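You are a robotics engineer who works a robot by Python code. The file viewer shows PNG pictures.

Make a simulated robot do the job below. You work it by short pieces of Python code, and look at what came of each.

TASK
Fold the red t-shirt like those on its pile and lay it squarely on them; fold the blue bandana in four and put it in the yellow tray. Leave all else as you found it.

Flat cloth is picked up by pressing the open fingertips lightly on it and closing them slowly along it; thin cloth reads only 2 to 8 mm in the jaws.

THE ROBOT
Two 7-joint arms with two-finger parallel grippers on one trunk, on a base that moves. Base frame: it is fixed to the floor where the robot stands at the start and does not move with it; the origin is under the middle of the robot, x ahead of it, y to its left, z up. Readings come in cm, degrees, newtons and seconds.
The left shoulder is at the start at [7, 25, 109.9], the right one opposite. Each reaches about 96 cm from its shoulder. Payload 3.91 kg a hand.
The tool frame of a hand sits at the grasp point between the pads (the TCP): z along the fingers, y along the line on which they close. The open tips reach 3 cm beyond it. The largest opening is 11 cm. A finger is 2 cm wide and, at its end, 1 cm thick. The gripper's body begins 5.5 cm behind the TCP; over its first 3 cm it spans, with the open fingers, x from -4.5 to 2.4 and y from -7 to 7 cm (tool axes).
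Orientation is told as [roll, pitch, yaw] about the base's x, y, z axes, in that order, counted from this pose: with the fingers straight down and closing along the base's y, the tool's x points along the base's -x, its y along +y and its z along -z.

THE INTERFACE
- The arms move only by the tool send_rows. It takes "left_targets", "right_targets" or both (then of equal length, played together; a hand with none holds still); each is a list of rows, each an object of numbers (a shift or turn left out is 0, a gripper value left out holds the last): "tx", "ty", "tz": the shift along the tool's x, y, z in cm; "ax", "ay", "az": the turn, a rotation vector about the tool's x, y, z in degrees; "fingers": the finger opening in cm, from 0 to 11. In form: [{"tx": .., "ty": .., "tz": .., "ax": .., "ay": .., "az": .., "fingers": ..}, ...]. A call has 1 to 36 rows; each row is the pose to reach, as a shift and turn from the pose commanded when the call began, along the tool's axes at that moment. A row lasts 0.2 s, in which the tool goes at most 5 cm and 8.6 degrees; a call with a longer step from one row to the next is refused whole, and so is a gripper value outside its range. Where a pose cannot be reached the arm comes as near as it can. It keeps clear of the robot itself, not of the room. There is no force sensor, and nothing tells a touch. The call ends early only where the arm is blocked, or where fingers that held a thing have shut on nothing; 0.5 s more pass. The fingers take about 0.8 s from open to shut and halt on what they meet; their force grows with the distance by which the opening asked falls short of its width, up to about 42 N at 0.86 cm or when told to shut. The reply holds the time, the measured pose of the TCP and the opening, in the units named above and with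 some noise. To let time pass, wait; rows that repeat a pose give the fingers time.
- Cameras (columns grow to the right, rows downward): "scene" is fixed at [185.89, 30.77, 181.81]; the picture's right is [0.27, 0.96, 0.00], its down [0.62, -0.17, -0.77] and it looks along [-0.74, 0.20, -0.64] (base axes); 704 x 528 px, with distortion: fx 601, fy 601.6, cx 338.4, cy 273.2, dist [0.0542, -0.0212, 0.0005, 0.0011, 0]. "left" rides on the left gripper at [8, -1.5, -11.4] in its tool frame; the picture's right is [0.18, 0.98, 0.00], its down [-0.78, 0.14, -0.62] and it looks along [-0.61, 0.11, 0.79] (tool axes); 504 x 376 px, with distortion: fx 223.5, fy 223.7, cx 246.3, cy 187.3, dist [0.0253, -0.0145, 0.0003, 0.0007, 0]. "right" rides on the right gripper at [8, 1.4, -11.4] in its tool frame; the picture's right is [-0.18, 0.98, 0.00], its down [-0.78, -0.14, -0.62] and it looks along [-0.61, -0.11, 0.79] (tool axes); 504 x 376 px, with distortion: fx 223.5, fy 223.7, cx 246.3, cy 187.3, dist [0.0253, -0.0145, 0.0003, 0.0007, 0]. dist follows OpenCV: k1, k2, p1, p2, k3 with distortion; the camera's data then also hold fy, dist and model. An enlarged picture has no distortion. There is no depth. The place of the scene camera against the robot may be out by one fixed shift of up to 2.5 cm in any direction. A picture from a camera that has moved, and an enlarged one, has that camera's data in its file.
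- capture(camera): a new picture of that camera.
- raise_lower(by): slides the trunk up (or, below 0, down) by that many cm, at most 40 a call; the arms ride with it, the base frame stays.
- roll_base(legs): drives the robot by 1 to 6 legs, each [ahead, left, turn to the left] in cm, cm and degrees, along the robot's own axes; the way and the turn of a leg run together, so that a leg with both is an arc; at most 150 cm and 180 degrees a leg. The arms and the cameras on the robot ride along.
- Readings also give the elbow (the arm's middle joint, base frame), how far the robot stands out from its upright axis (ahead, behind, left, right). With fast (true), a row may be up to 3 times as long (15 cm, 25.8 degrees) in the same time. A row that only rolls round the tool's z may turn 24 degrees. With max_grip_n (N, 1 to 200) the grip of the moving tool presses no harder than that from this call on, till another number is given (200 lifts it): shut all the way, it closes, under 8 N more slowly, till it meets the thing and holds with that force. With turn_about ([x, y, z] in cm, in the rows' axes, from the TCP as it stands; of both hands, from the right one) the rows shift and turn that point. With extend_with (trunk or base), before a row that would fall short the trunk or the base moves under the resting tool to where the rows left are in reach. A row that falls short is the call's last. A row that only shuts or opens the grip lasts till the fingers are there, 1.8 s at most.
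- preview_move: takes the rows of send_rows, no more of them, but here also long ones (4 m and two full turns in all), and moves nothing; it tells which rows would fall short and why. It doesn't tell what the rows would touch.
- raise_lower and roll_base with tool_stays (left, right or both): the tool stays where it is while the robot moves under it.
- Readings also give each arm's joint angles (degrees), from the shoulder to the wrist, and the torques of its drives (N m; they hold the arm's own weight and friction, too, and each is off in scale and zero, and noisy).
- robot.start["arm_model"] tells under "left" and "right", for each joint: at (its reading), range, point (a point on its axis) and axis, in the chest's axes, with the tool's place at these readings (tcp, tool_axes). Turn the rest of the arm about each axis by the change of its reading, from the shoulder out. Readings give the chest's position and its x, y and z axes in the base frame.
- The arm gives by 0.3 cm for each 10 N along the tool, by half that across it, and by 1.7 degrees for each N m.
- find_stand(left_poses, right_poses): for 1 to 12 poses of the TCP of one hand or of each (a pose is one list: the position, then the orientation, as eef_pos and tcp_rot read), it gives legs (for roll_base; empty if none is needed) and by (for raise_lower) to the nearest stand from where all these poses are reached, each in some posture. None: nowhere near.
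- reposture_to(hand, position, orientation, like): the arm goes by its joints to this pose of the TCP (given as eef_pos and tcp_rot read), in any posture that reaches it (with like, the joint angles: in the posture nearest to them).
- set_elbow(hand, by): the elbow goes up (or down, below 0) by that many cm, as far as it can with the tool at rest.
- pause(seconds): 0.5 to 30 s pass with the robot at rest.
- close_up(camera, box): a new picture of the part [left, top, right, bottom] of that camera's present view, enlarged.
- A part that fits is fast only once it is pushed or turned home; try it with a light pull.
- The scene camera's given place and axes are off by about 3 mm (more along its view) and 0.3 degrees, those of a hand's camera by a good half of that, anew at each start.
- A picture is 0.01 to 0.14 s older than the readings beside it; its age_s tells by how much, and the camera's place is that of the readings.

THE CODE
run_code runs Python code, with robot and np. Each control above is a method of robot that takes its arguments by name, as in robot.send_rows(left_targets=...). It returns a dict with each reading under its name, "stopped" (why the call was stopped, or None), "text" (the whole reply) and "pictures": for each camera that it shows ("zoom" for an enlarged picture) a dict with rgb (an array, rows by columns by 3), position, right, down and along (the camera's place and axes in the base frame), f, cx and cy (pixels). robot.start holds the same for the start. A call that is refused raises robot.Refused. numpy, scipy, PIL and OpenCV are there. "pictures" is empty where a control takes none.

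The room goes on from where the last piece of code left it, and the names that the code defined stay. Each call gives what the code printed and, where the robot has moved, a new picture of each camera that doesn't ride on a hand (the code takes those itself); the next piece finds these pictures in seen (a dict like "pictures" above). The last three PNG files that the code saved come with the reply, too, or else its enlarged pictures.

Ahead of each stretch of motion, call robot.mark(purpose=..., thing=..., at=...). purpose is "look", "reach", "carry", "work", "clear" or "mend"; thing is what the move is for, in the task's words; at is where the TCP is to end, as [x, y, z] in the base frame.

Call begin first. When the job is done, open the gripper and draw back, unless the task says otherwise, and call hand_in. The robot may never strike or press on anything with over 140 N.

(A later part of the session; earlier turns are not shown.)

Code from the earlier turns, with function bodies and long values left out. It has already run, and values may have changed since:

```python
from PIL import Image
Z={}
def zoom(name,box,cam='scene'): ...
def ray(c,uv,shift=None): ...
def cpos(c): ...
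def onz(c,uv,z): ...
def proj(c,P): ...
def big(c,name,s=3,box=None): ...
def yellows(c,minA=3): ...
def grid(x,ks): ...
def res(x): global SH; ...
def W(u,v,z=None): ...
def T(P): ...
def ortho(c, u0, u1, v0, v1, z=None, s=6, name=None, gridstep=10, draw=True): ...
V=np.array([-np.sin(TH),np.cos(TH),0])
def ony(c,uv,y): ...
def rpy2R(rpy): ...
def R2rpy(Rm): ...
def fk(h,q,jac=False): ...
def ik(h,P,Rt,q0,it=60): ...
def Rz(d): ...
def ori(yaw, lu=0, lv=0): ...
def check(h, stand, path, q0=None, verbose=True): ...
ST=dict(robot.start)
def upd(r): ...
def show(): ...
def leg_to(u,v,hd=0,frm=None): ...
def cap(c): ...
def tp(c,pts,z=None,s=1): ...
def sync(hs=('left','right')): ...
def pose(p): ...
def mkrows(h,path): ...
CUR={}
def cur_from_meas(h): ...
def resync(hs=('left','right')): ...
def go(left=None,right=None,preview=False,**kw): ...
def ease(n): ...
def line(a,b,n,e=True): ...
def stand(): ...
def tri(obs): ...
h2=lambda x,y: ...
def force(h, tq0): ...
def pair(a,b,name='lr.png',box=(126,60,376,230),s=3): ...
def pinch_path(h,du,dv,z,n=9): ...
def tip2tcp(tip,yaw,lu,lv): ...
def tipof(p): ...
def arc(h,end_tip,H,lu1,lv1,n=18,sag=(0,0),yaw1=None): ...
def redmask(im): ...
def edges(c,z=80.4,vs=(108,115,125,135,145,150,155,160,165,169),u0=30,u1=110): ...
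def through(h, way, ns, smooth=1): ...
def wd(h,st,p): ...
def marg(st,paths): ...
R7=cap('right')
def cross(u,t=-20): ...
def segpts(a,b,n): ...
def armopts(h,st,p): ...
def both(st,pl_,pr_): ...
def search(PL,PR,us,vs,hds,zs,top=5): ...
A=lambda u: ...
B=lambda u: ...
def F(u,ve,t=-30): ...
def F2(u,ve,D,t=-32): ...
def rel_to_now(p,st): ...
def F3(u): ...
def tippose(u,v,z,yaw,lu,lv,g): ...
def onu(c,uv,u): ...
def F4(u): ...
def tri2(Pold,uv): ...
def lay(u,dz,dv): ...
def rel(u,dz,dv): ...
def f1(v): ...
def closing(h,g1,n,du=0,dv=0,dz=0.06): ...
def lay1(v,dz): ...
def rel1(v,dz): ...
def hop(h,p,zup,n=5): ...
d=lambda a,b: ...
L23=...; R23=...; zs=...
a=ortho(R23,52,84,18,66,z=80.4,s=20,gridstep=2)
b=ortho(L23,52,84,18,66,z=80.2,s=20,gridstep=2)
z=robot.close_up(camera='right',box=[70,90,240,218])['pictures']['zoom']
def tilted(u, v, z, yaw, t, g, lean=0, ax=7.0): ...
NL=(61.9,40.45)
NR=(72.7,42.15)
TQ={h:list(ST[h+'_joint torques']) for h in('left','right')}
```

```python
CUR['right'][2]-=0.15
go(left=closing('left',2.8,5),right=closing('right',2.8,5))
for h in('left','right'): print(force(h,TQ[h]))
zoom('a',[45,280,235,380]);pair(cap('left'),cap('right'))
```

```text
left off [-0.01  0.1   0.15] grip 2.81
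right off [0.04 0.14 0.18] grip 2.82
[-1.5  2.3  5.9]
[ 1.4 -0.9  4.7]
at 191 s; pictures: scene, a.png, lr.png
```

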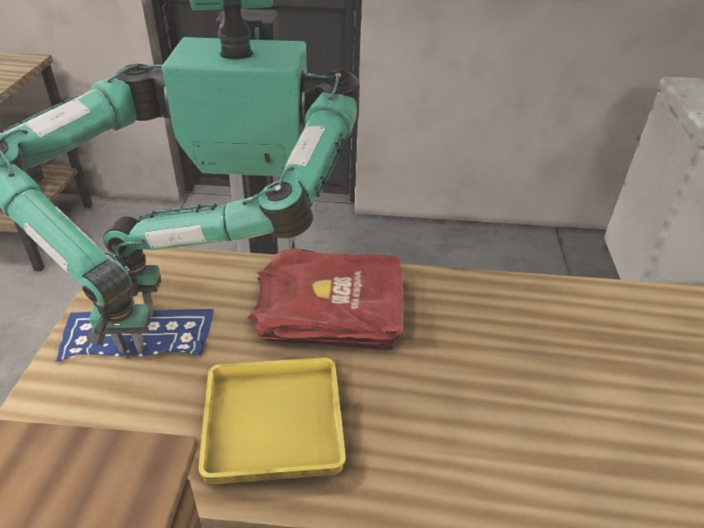

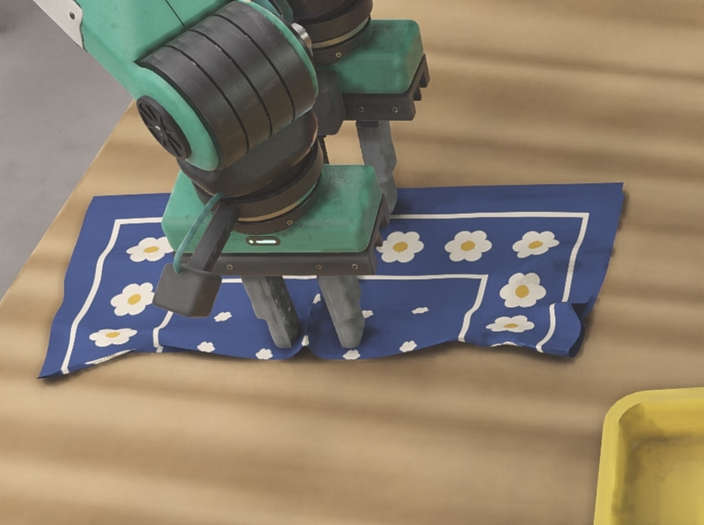

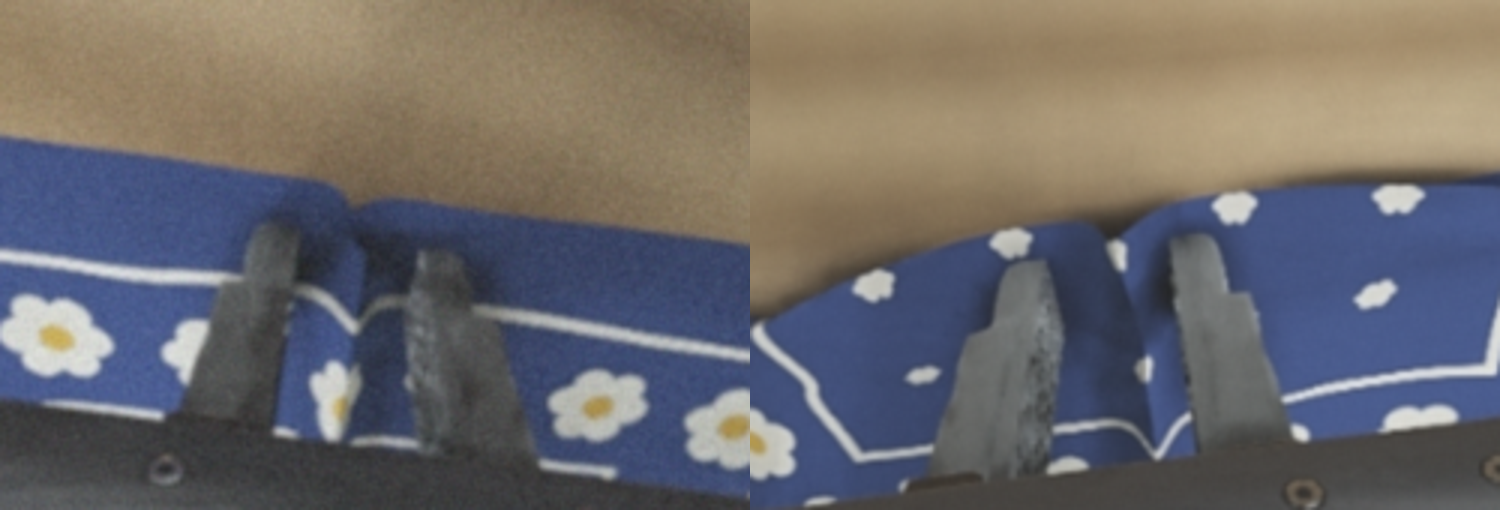

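```python
go(left=closing('left',0,3),right=closing('right',0,3))
zoom('a',[45,280,235,380]);pair(cap('left'),cap('right'))
print(ST['time_s'])
```

```text
left off [0.02 0.12 0.16] grip 0.19
right off [0.   0.12 0.18] grip 0.27
196.5
at 197 s; pictures: scene, a.png, lr.png
```

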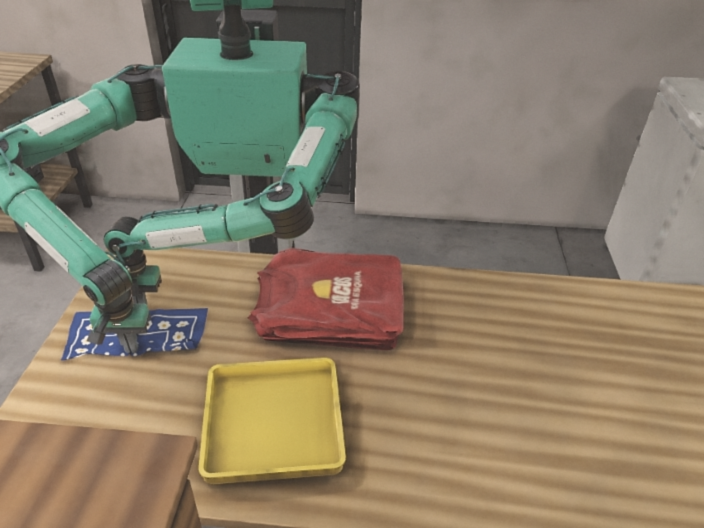

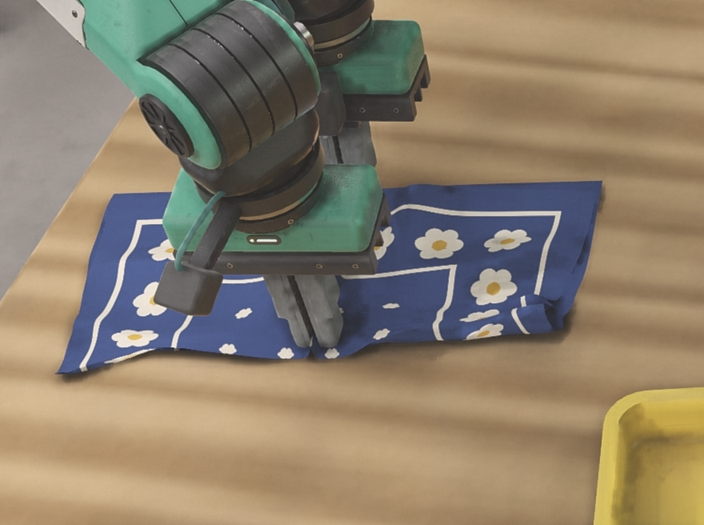

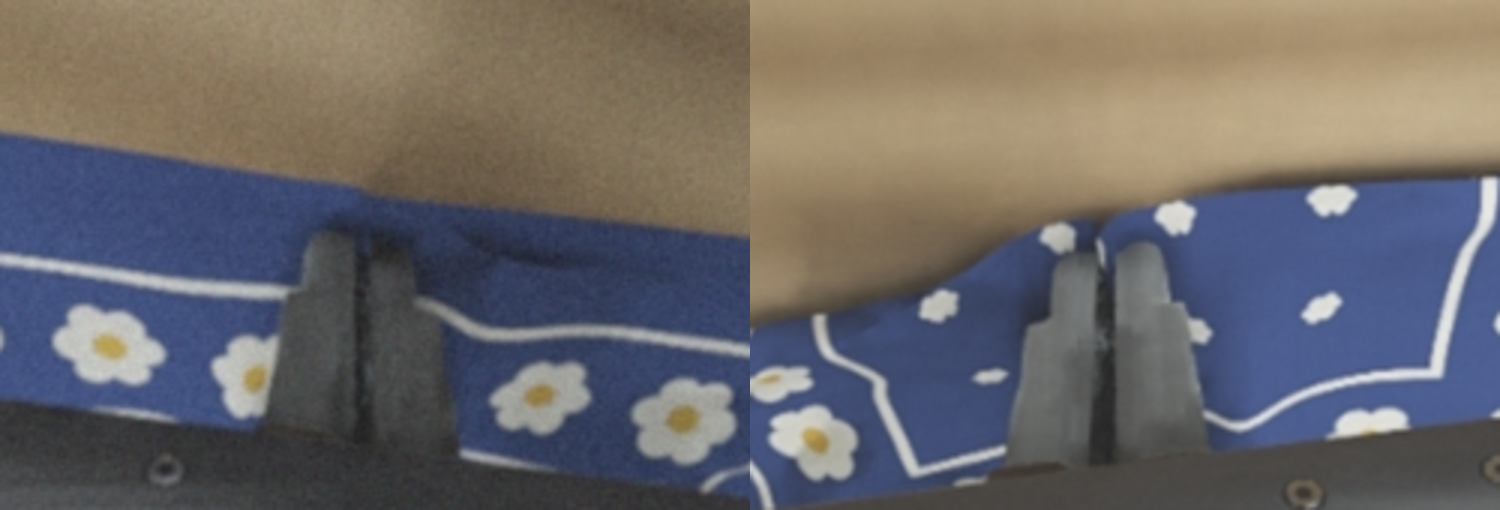

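```python
robot.mark(purpose='work',thing='blue bandana',at=W(82,82,84).tolist())
go(left=line(CUR['left'],tilted(*NL,85,7,6,0),5),right=line(CUR['right'],tilted(*NR,85.35,-173,-6,0),5))
zoom('a',[45,280,235,380]);L24=cap('left');R24=cap('right');big(L24,'l.png',2);big(R24,'r.png',2)
```

```text
left off [ 0.02  0.1  -0.03] grip 0.19
right off [-0.04  0.15 -0.09] grip 0.27
at 198 s; pictures: scene, a.png, l.png, r.png
```

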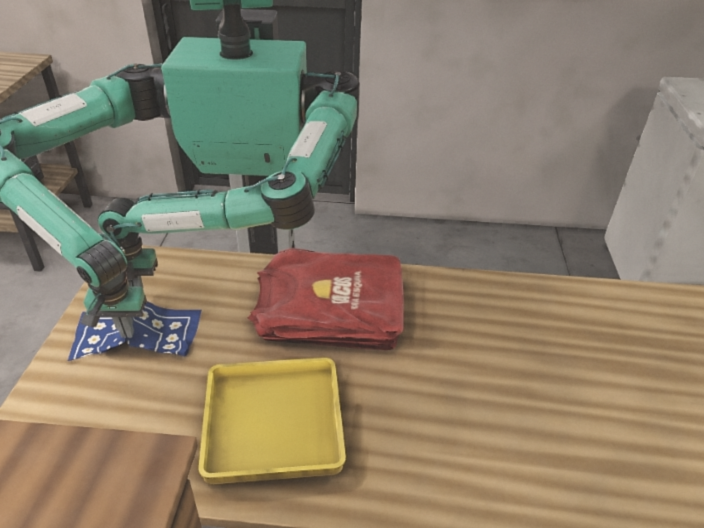

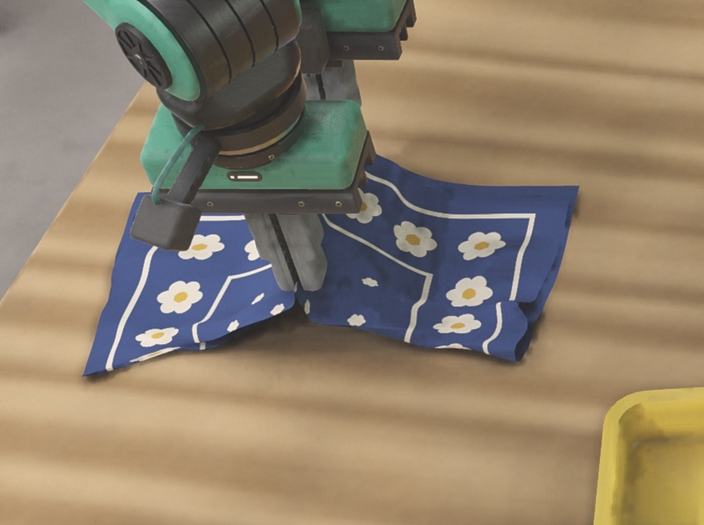

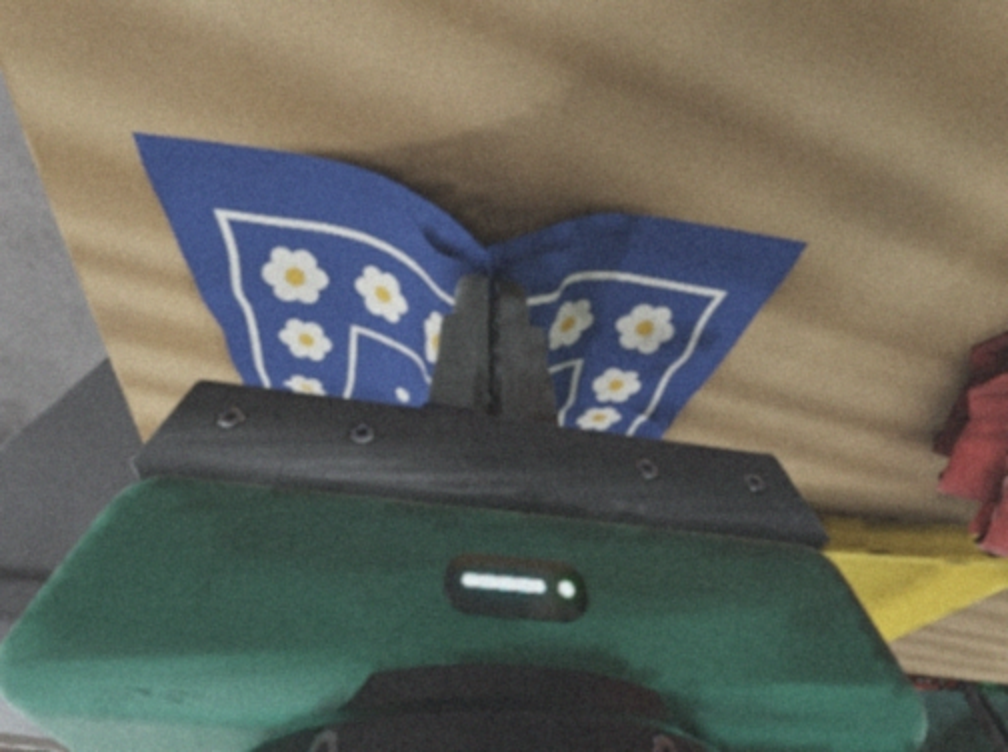

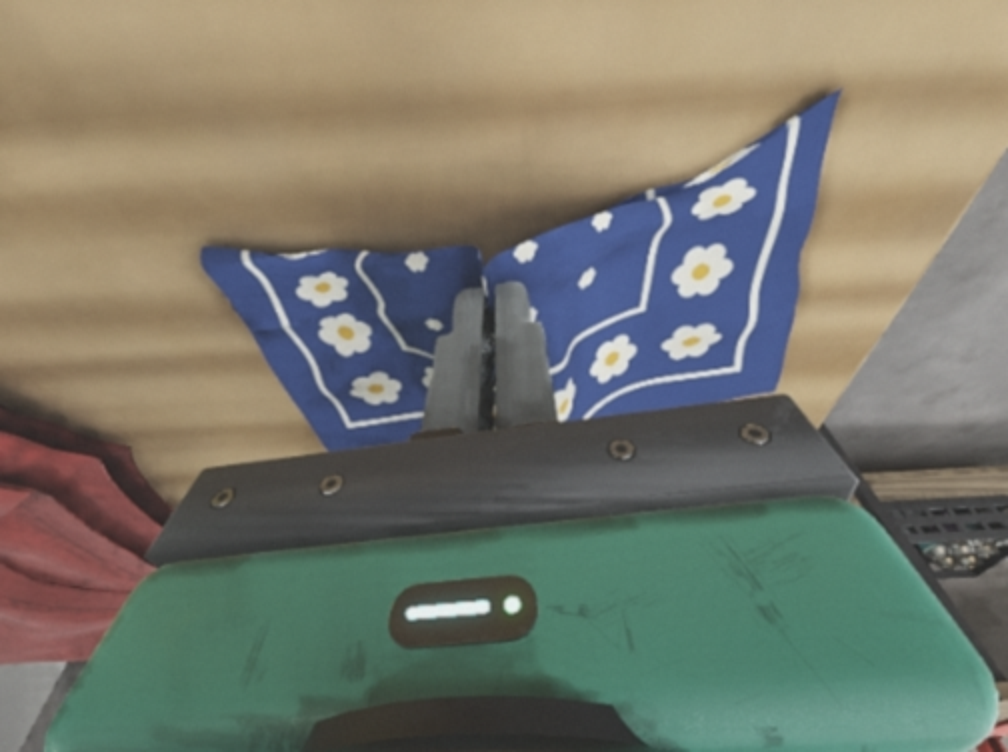

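```python
def onv(c,uv,v):
    D=ray(c,uv);p=cpos(c); return T(p+D*((v-p@V)/(D@V))[:,None]).round(0).tolist()
print('chest edge',onv(R7,[h2(680,260),h2(770,385),h2(850,495),h2(1000,740)],72))
TC=np.array([88.6,78.0]);TA=11.5
tu=np.array([np.cos(np.radians(TA)),np.sin(np.radians(TA))]);tv=np.array([-tu[1],tu[0]])
HS=np.hypot(NR[0]-NL[0],NR[1]-NL[1])/2
def traypose(h,a,z,lean,g,off=-0.3,t=6):
    s=-1 if h=='left' else 1; p=TC+tu*(off+s*HS)+tv*a
    return tilted(p[0],p[1],z+(0.35 if s>0 else 0),TA if s<0 else TA-180,-s*t,g,lean,TA)
way=[(-18,102,0),(-17,97.5,0),(-9,96,-3),(-4,91.5,-9),(6.8,81.6,-20),(9,83,-10),(6,95,0)]
PL=[traypose('left',*w,0) for w in way];PR=[traypose('right',*w,0) for w in way]
r=search(PL,PR,range(18,31,2),range(58,90,3),range(0,31,5),(118,)); print(r[:10])
```

```text
chest edge [[128.0, 72.0, 31.0], [126.0, 72.0, 71.0], [126.0, 72.0, 89.0], [124.0, 72.0, 109.0]]
[(2.2, 30, 64, 15, 118), (1.9, 30, 67, 15, 118), (1.9, 30, 64, 20, 118), (1.6, 28, 64, 20, 118), (1.6, 28, 64, 15, 118), (1.5, 30, 67, 10, 118), (1.4, 30, 70, 15, 118), (1.4, 28, 67, 15, 118), (1.2, 30, 70, 10, 118), (1.1, 26, 64, 20, 118)]
at 198 s; pictures: none, as the robot has not moved
```

```python
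SD=(29,66.5,14,stand()[3])
def pre(p,st):
    s0=stand(); dR=Rz(s0[2]-st[2]); P=dR@(np.array(p[:3])-np.array([st[0],st[1],st[3]]))+np.array([s0[0],s0[1],s0[3]])
    l=dR@np.array([p[4],p[5],0]); return np.r_[P,p[3]+s0[2]-st[2],l[0],l[1],p[6]]
tl=pre(traypose('left',-18,102,0,0),SD);tr=pre(traypose('right',-18,102,0,0),SD)
def liftpath(h,t,n=13):
    a=CUR[h].copy();out=[]
    for s in ease(n):
        q=a+(t-a)*s**2; q[2]=a[2]+(t[2]-a[2])*s; out.append(q)
    return out
pl=liftpath('left',tl);pr=liftpath('right',tr)
r=go(left=pl,right=pr,preview=True)
if 'every row' in r['text']:
    go(left=pl,right=pr)
    zoom('a',[20,220,220,380])
    robot.mark(purpose='carry',thing='blue bandana',at=W(*traypose('left',6.8,81.6,-20,0)[:3]).tolist())
    upd(robot.roll_base(legs=[leg_to(*SD[:3])])); resync(); show()
    zoom('b2',[100,290,380,500]);L25=cap('left');R25=cap('right');pair(L25,R25,box=(60,0,440,260),s=2)
```

```text
every row is in reach
left off [ 0.02  0.08 -0.11] grip 0.19
right off [ 0.05  0.08 -0.08] grip 0.27
left uvz [ 86.26  58.69 104.95] rpy [ 0.2 -5.9 11.2] grip 0.19 q [95.4, -10.3, -87.9, 74.4, 88.6, -91.8, 82.2]
right uvz [ 97.59  60.91 105.3 ] rpy [-1.00e-01 -6.00e+00 -1.69e+02] grip 0.27 q [104.9, 35.6, -104.4, 83.9, -73.0, 89.6, 48.7]
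base [29.3 66.2] 13.5 chest z 118.63 t 204.8
at 207 s; pictures: scene, a.png, b2.png, lr.png
```

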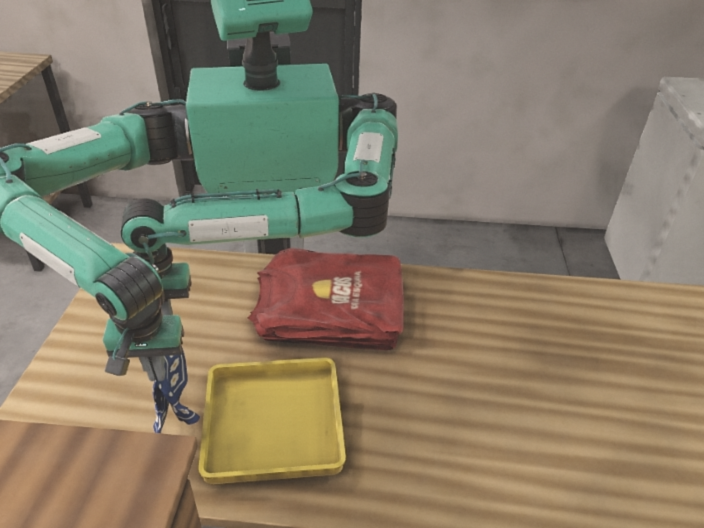

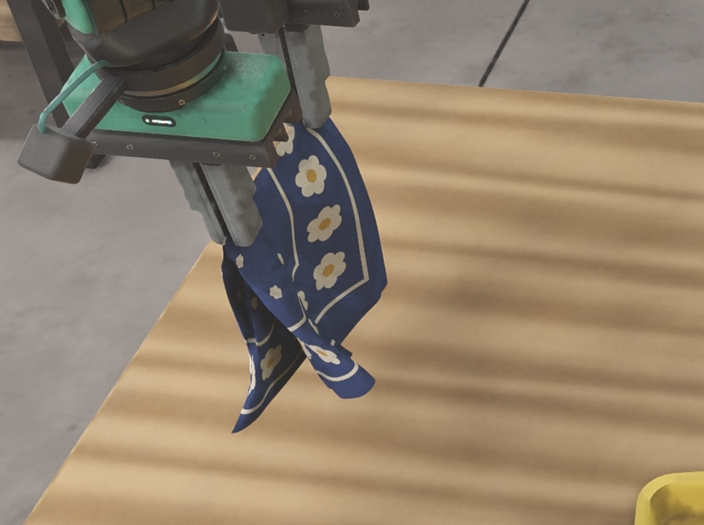

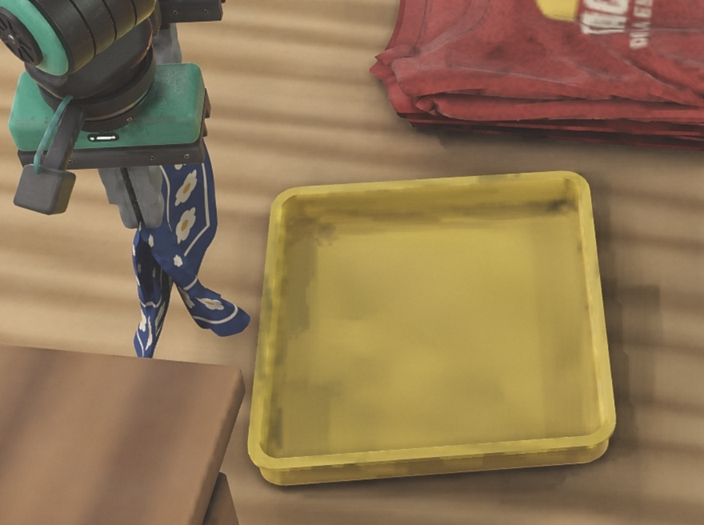

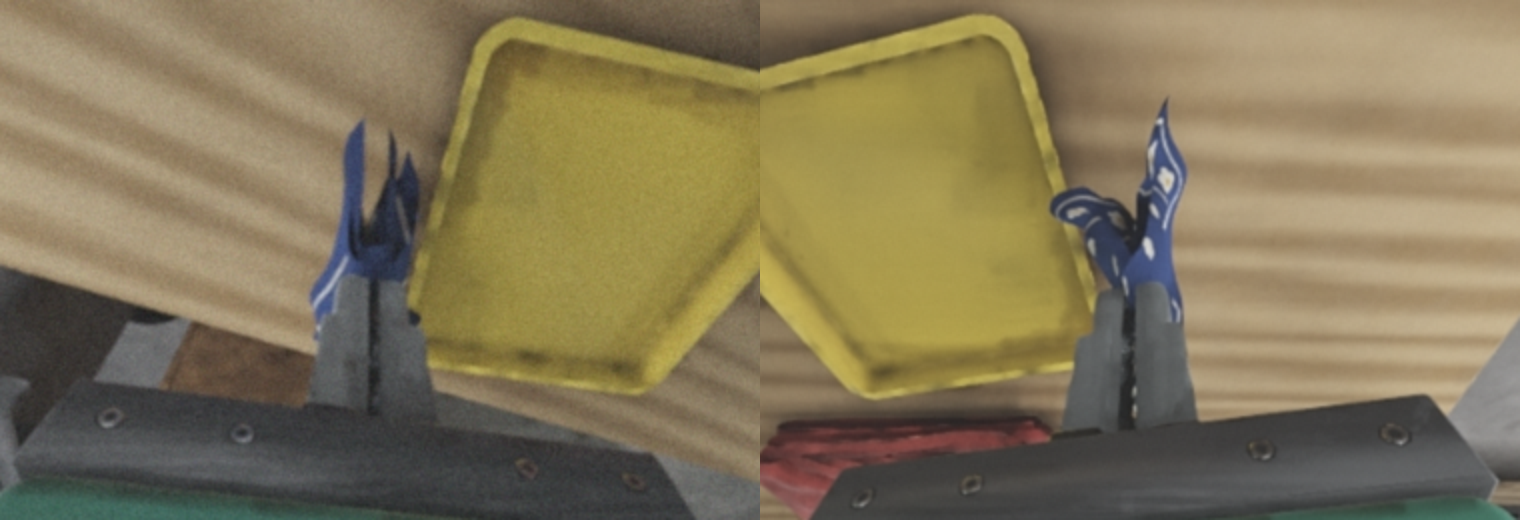

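```python
def tt(P): 
    P=np.array(P); return np.r_[(P[:2]-TC)@tu,(P[:2]-TC)@tv,P[2:]].round(1).tolist()
print('flared',tt(tri([(R25,(207,102)),(Z['b2'],(247,322))])[0]),tri([(R25,(207,102)),(Z['b2'],(247,322))])[1])
print('long',tt(tri([(R25,(263.5,49)),(Z['b2'],(146,362))])[0]))
print('hands',tt(tipof(CUR['left'])),tt(tipof(CUR['right'])))
f=lambda x,y:(x/2+60,y/2); g=lambda x,y:((x-760)/2+60,y/2)
print('L rim',[tt(p) for p in tp(L25,[f(475,45),f(520,17),f(410,300),f(755,70),f(640,394),f(440,370)],z=83.1)])
print('R rim',[tt(p) for p in tp(R25,[g(985,14),g(1025,50),g(1090,300),g(765,70),g(875,399),g(1070,368),g(762,290)],z=83.4)])
print('floor',tri([(L25,f(520,60)),(Z['b2'],(295,222))]))
big(L25,'l.png',2);big(R25,'r.png',2)
```

```text
flared [3.9, -13.4, 88.0] [0.03, 0.03]
long [8.3, -20.5, 89.6]
hands [-5.8, -18.4, 102.0] [5.1, -18.5, 102.3]
L rim [[-11.8, -13.8], [-13.4, -11.8], [6.2, -13.4], [-13.5, 2.9], [13.1, 12.2], [13.7, -8.6]]
R rim [[13.1, -11.8], [11.1, -13.5], [-6.6, -12.7], [13.1, 2.1], [-14.2, 12.2], [-14.0, -8.9], [-0.3, 13.6]]
floor (array([79.87, 64.87, 81.83]), [0.54, 0.54])
at 207 s; pictures: l.png, r.png
```

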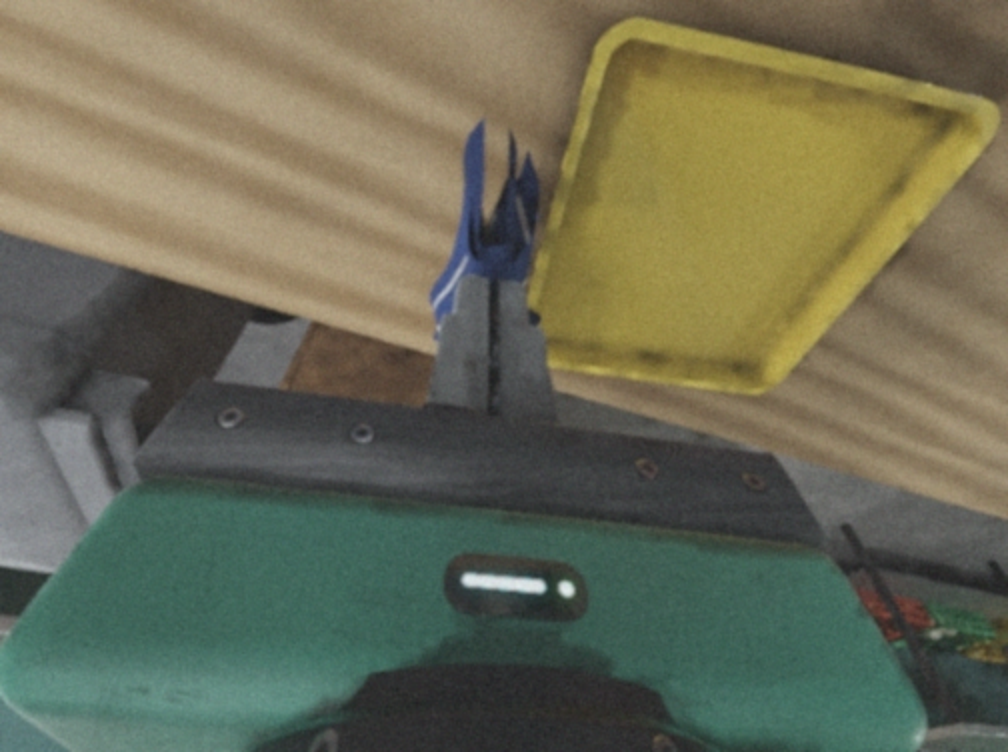

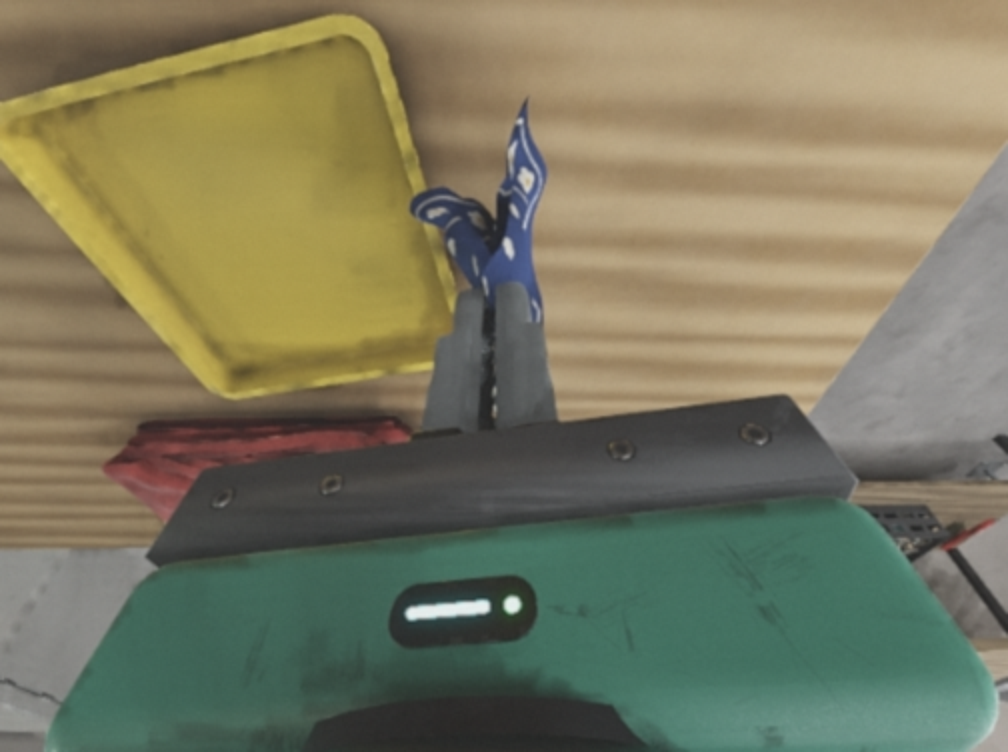

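```python
def tray_way(h,way,g=0): 
    out=[]
    for w in way:
        p=traypose(h,*w[:3],w[3] if len(w)>3 else g); out.append(np.r_[tipof(p),p[3:]])
    return out
way=[(-20.7,96.8,0),(-19,95.0,0),(-9,94.2,-4),(-3,90,-10),(6.6,81.9,-20)];ns=[5,2,8,5,9]
pl=through('left',tray_way('left',way),ns,2);pr=through('right',tray_way('right',way),ns,2)
r=go(left=pl,right=pr,preview=True)
if 'every row' in r['text']:
    go(left=pl,right=pr); show()
    zoom('a',[180,340,380,490]);L26=cap('left');R26=cap('right');big(L26,'l.png',2);big(R26,'r.png',2)
```

```text
every row is in reach
left off [ 0.07  0.07 -0.01] grip 0.19
right off [-0.    0.09 -0.07] grip 0.27
left uvz [81.19 84.33 84.69] rpy [-20.2  -5.8  12.4] grip 0.19 q [74.2, 34.2, -94.4, 105.0, 74.8, -59.8, 70.0]
right uvz [92.44 86.65 84.98] rpy [  20.1   -5.7 -169.6] grip 0.27 q [86.0, -9.9, -114.3, 46.1, -82.2, 90.2, 57.7]
base [29.3 66.2] 13.5 chest z 118.62 t 213.7
at 216 s; pictures: scene, a.png, l.png, r.png
```

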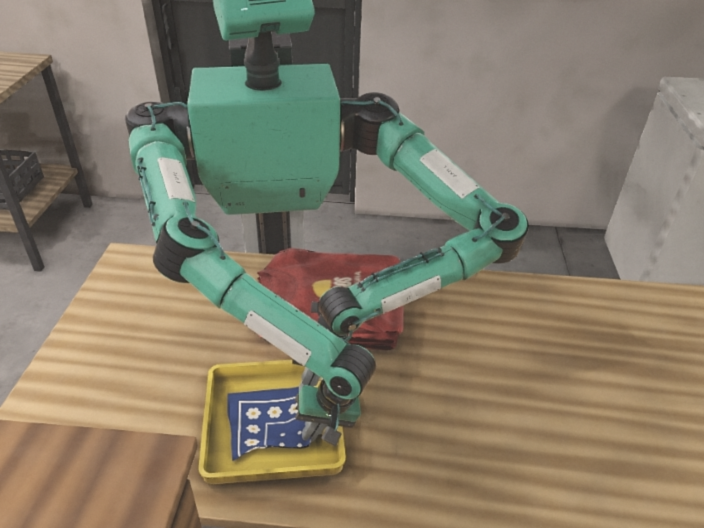

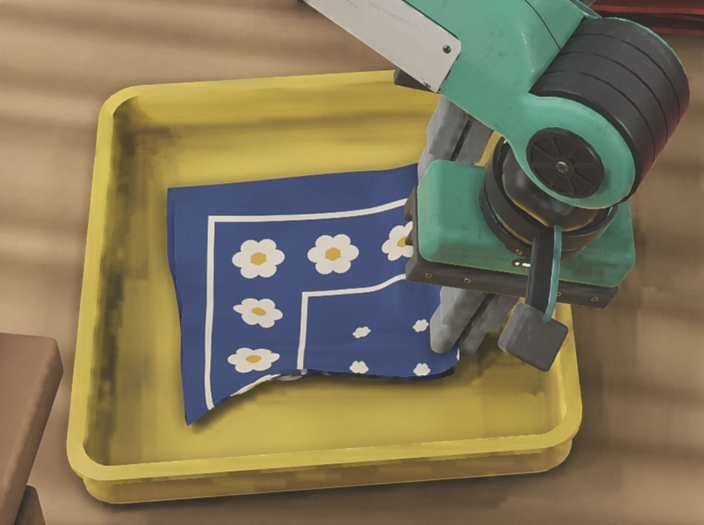

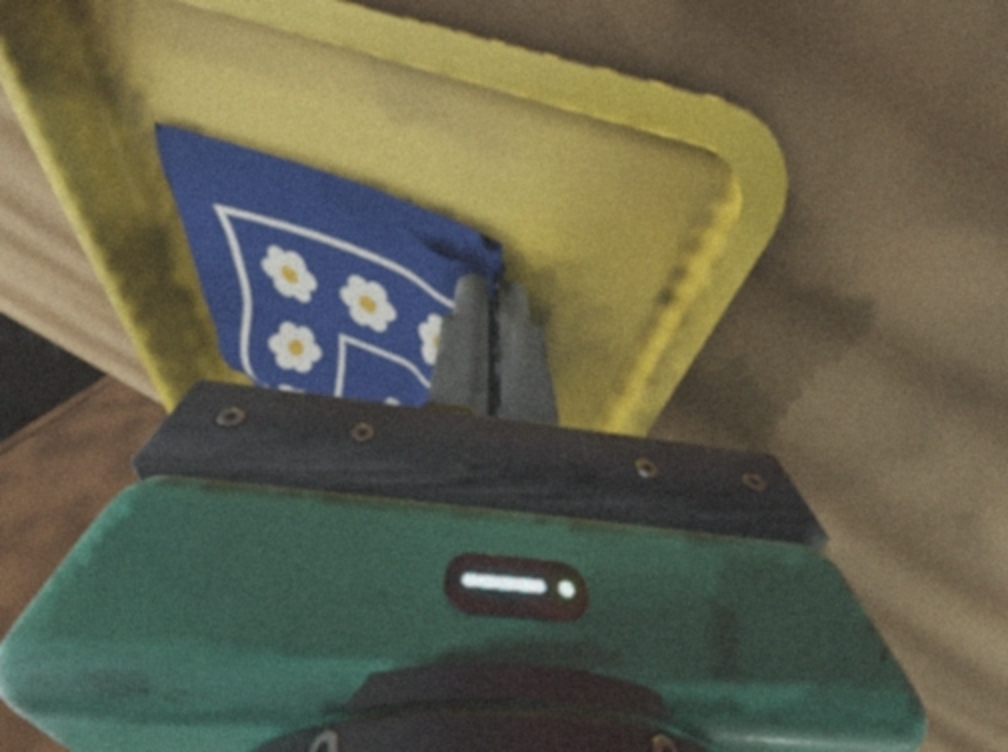

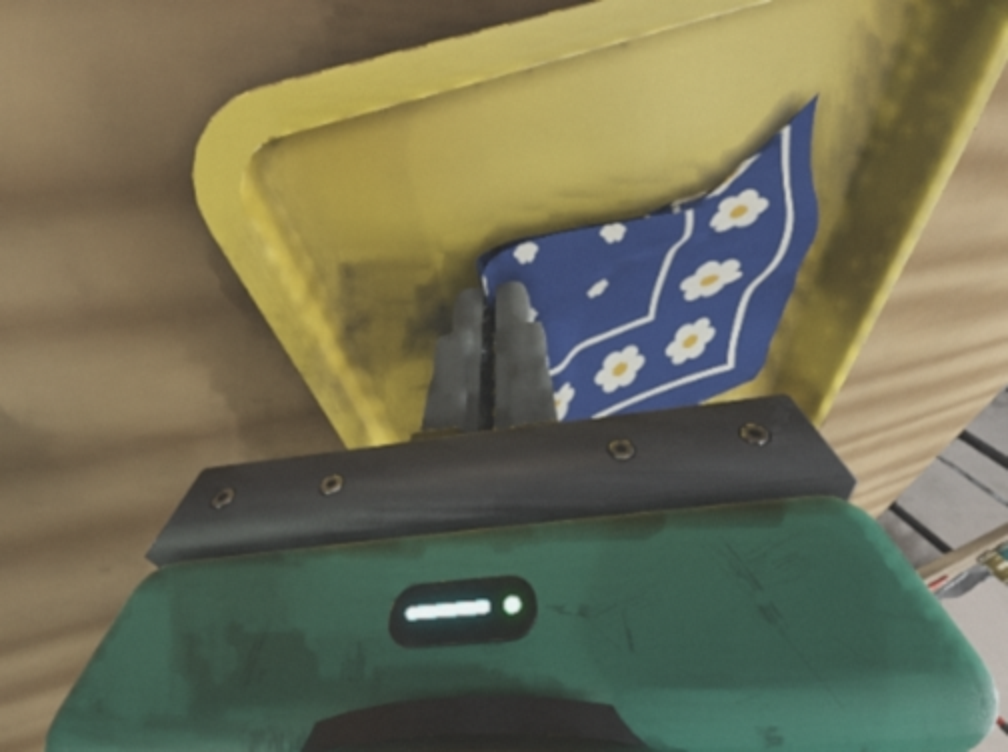

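```python
way=[(6.5,81.5,-32,0),(7.2,81.7,-30,1.5),(9.0,81.8,-20,1.5),(8.8,86,-12,2.5)];ns=[3,2,4,3]
wl=tray_way('left',way)+[[72,90,99,TA,0,0,6]]; wr=tray_way('right',way)+[[92,66,99,TA-180,0,0,6]]
pl=through('left',wl,ns+[8],1);pr=through('right',wr,ns+[8],1)
r=go(left=pl,right=pr,preview=True)
if 'every row' in r['text']:
    robot.mark(purpose='clear',thing='blue bandana',at=W(*pl[-1][:3]).tolist())
    go(left=pl,right=pr); show()
    zoom('a',[180,340,380,490]);L27=cap('left');R27=cap('right');big(L27,'l.png',2);big(R27,'r.png',2)
```

```text
every row is in reach
left off [ 0.06  0.02 -0.06] grip 6.02
right off [ 0.05  0.08 -0.08] grip 6.02
left uvz [ 72.06  90.02 101.94] rpy [-0.2  0.  11.6] grip 6.02 q [94.0, 39.8, -90.4, 120.9, 93.4, -90.1, 79.1]
right uvz [ 92.05  66.08 101.92] rpy [ 2.000e-01  1.000e-01 -1.684e+02] grip 6.02 q [103.9, 34.2, -105.4, 96.4, -79.7, 81.4, 62.0]
base [29.3 66.2] 13.5 chest z 118.7 t 225.8
at 226 s; pictures: scene, a.png, l.png, r.png
```

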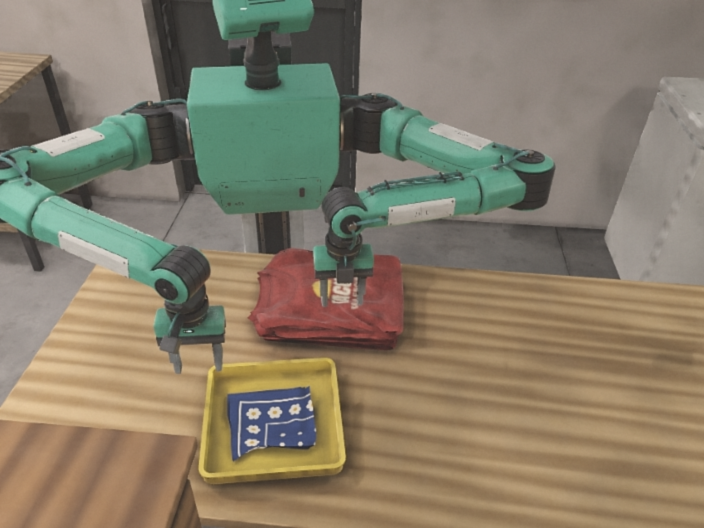

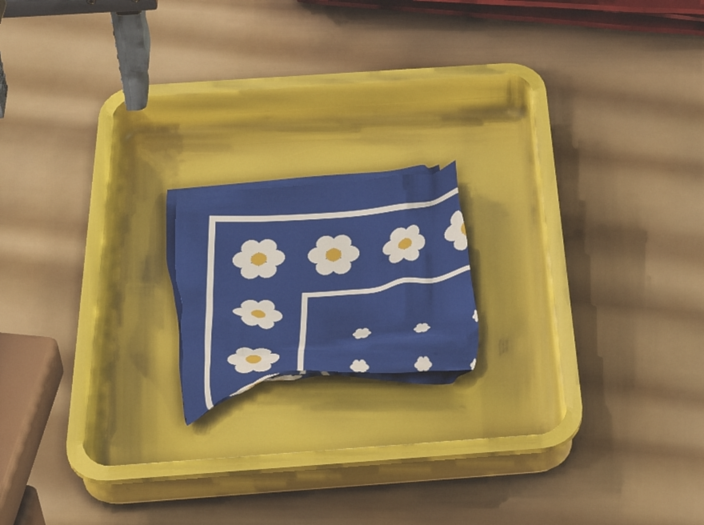

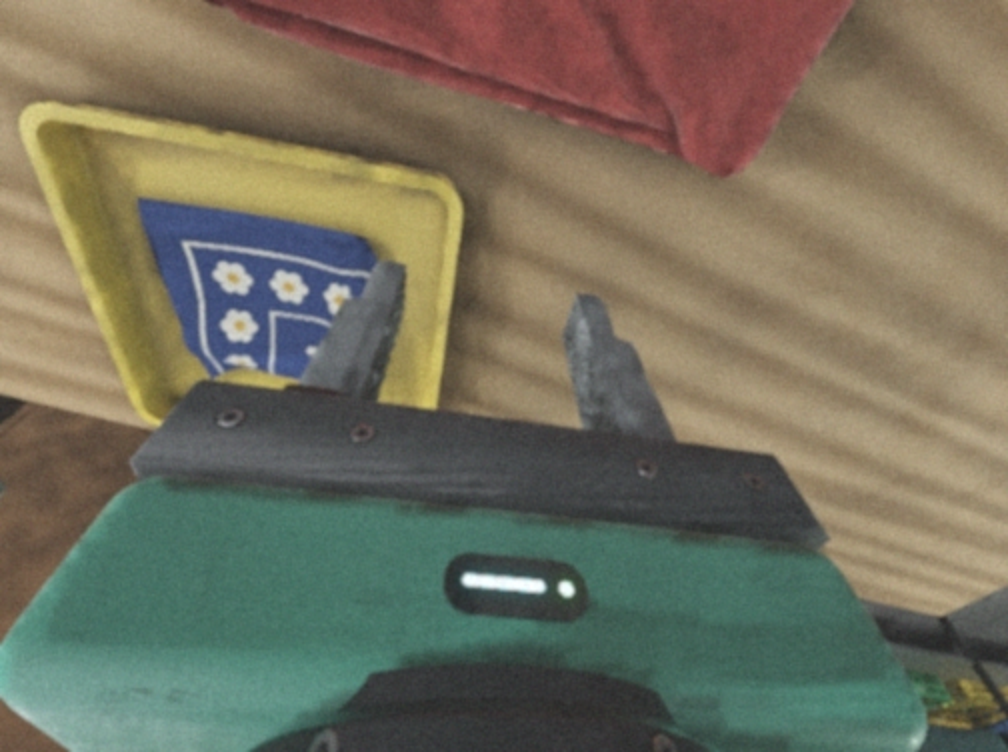

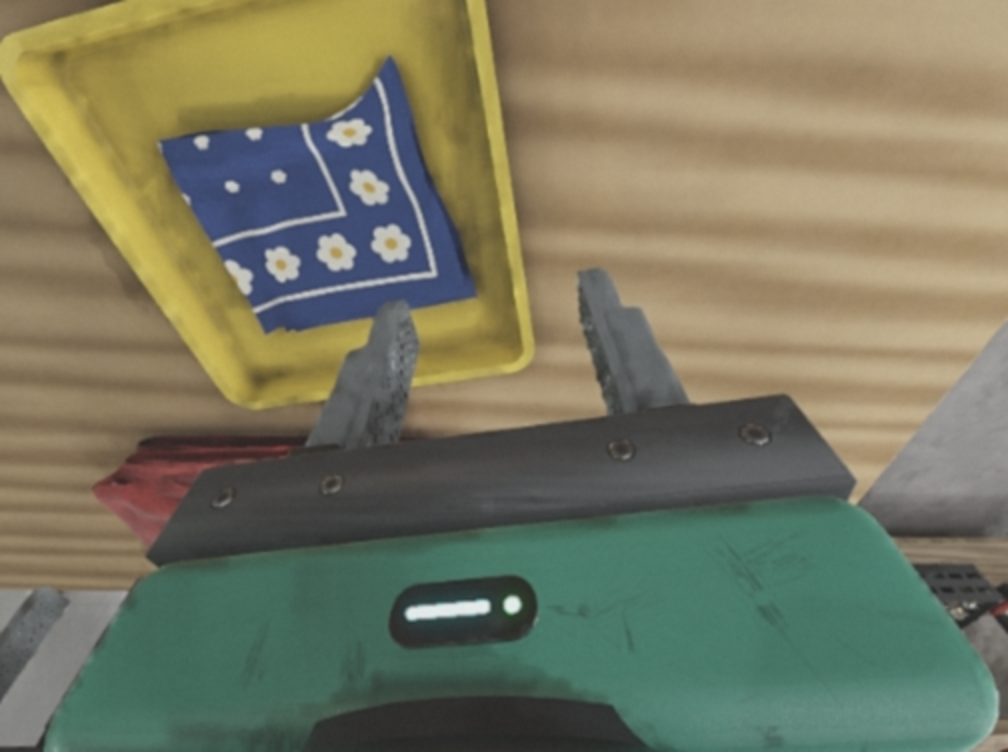

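```python
from PIL import Image
import numpy as np
r = robot.capture(camera="scene")
p = r["pictures"]["scene"]
Image.fromarray(np.asarray(p["rgb"]).astype(np.uint8)).resize((1408,1056), Image.LANCZOS).save("final_scene.png")
for c in ("left","right"):
    rr = robot.capture(camera=c)
    Image.fromarray(np.asarray(rr["pictures"][c]["rgb"]).astype(np.uint8)).resize((1008,752), Image.LANCZOS).save(f"final_{c}.png")
print(r["text"][:2000])
```

```text
taken
at 226 s; pictures: final_scene.png, final_left.png, final_right.png
```

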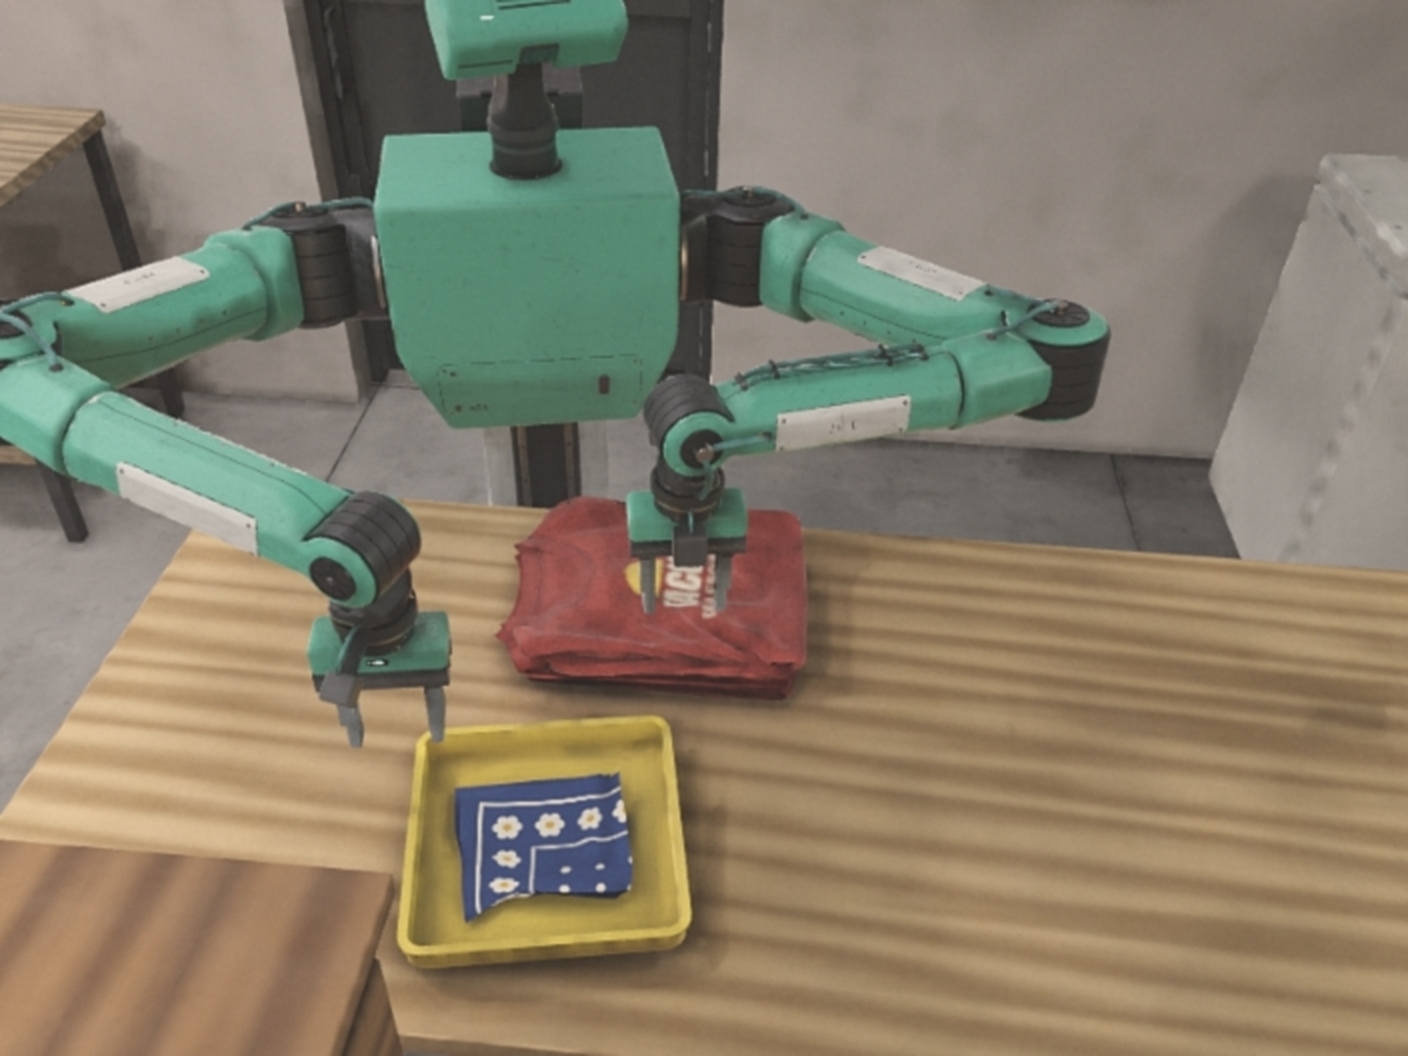

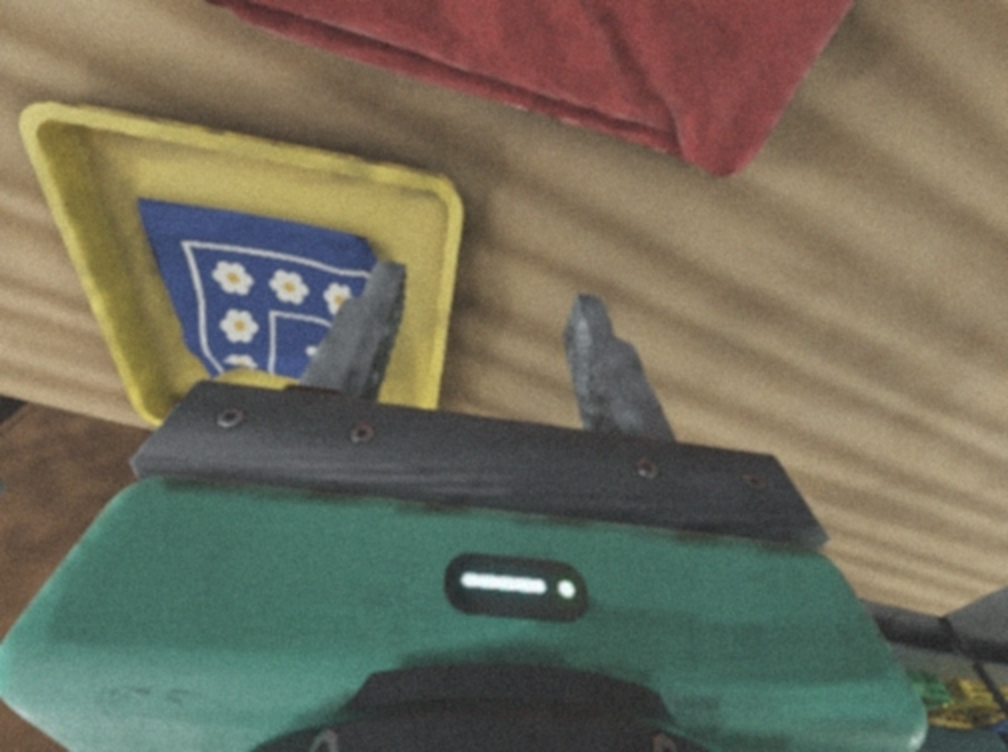

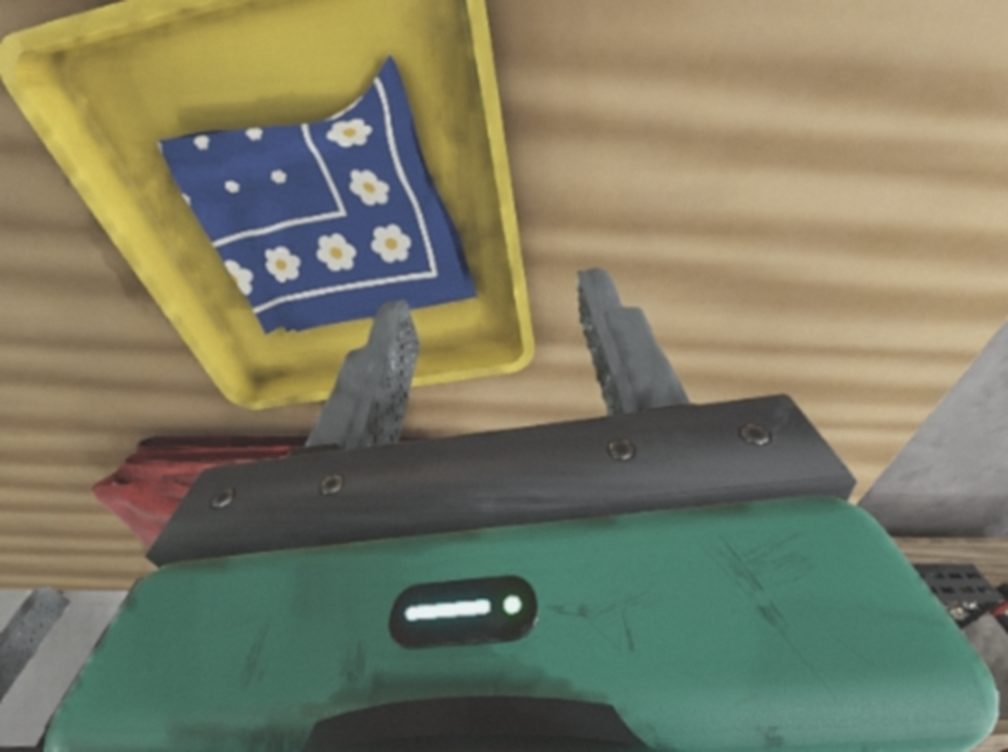

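```python
for nm,cam,box in (("z_tray","scene",[190,350,355,490]),("z_pile","scene",[235,230,420,365]),("z_r","right",[60,10,260,180])):
    rr = robot.close_up(camera=cam, box=box)
    Image.fromarray(np.asarray(rr["pictures"]["zoom"]["rgb"]).astype(np.uint8)).save(nm+".png")
```

```text
at 226 s; pictures: z_tray.png, z_pile.png, z_r.png
```

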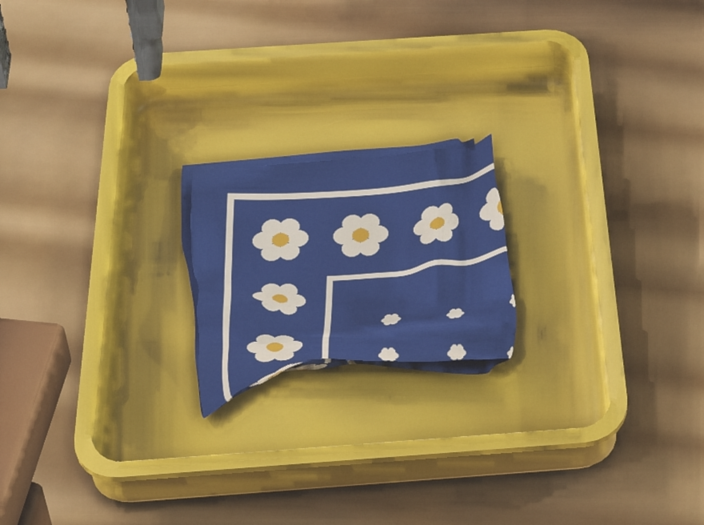

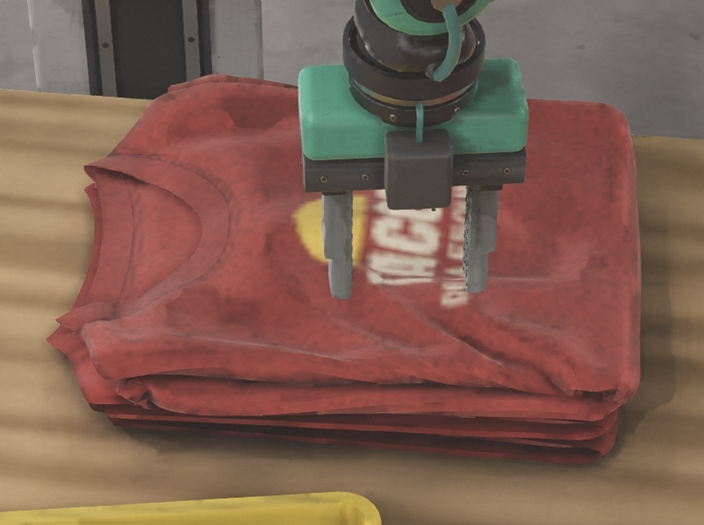

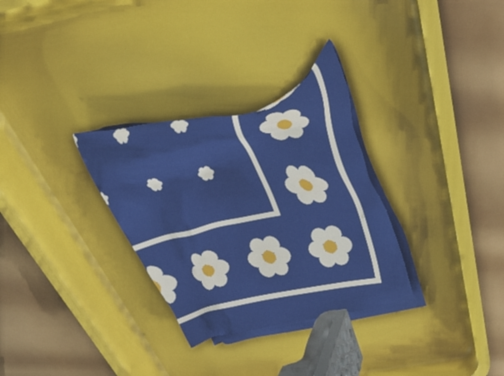

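Request:
hand_in()

```text
Handed in.
```

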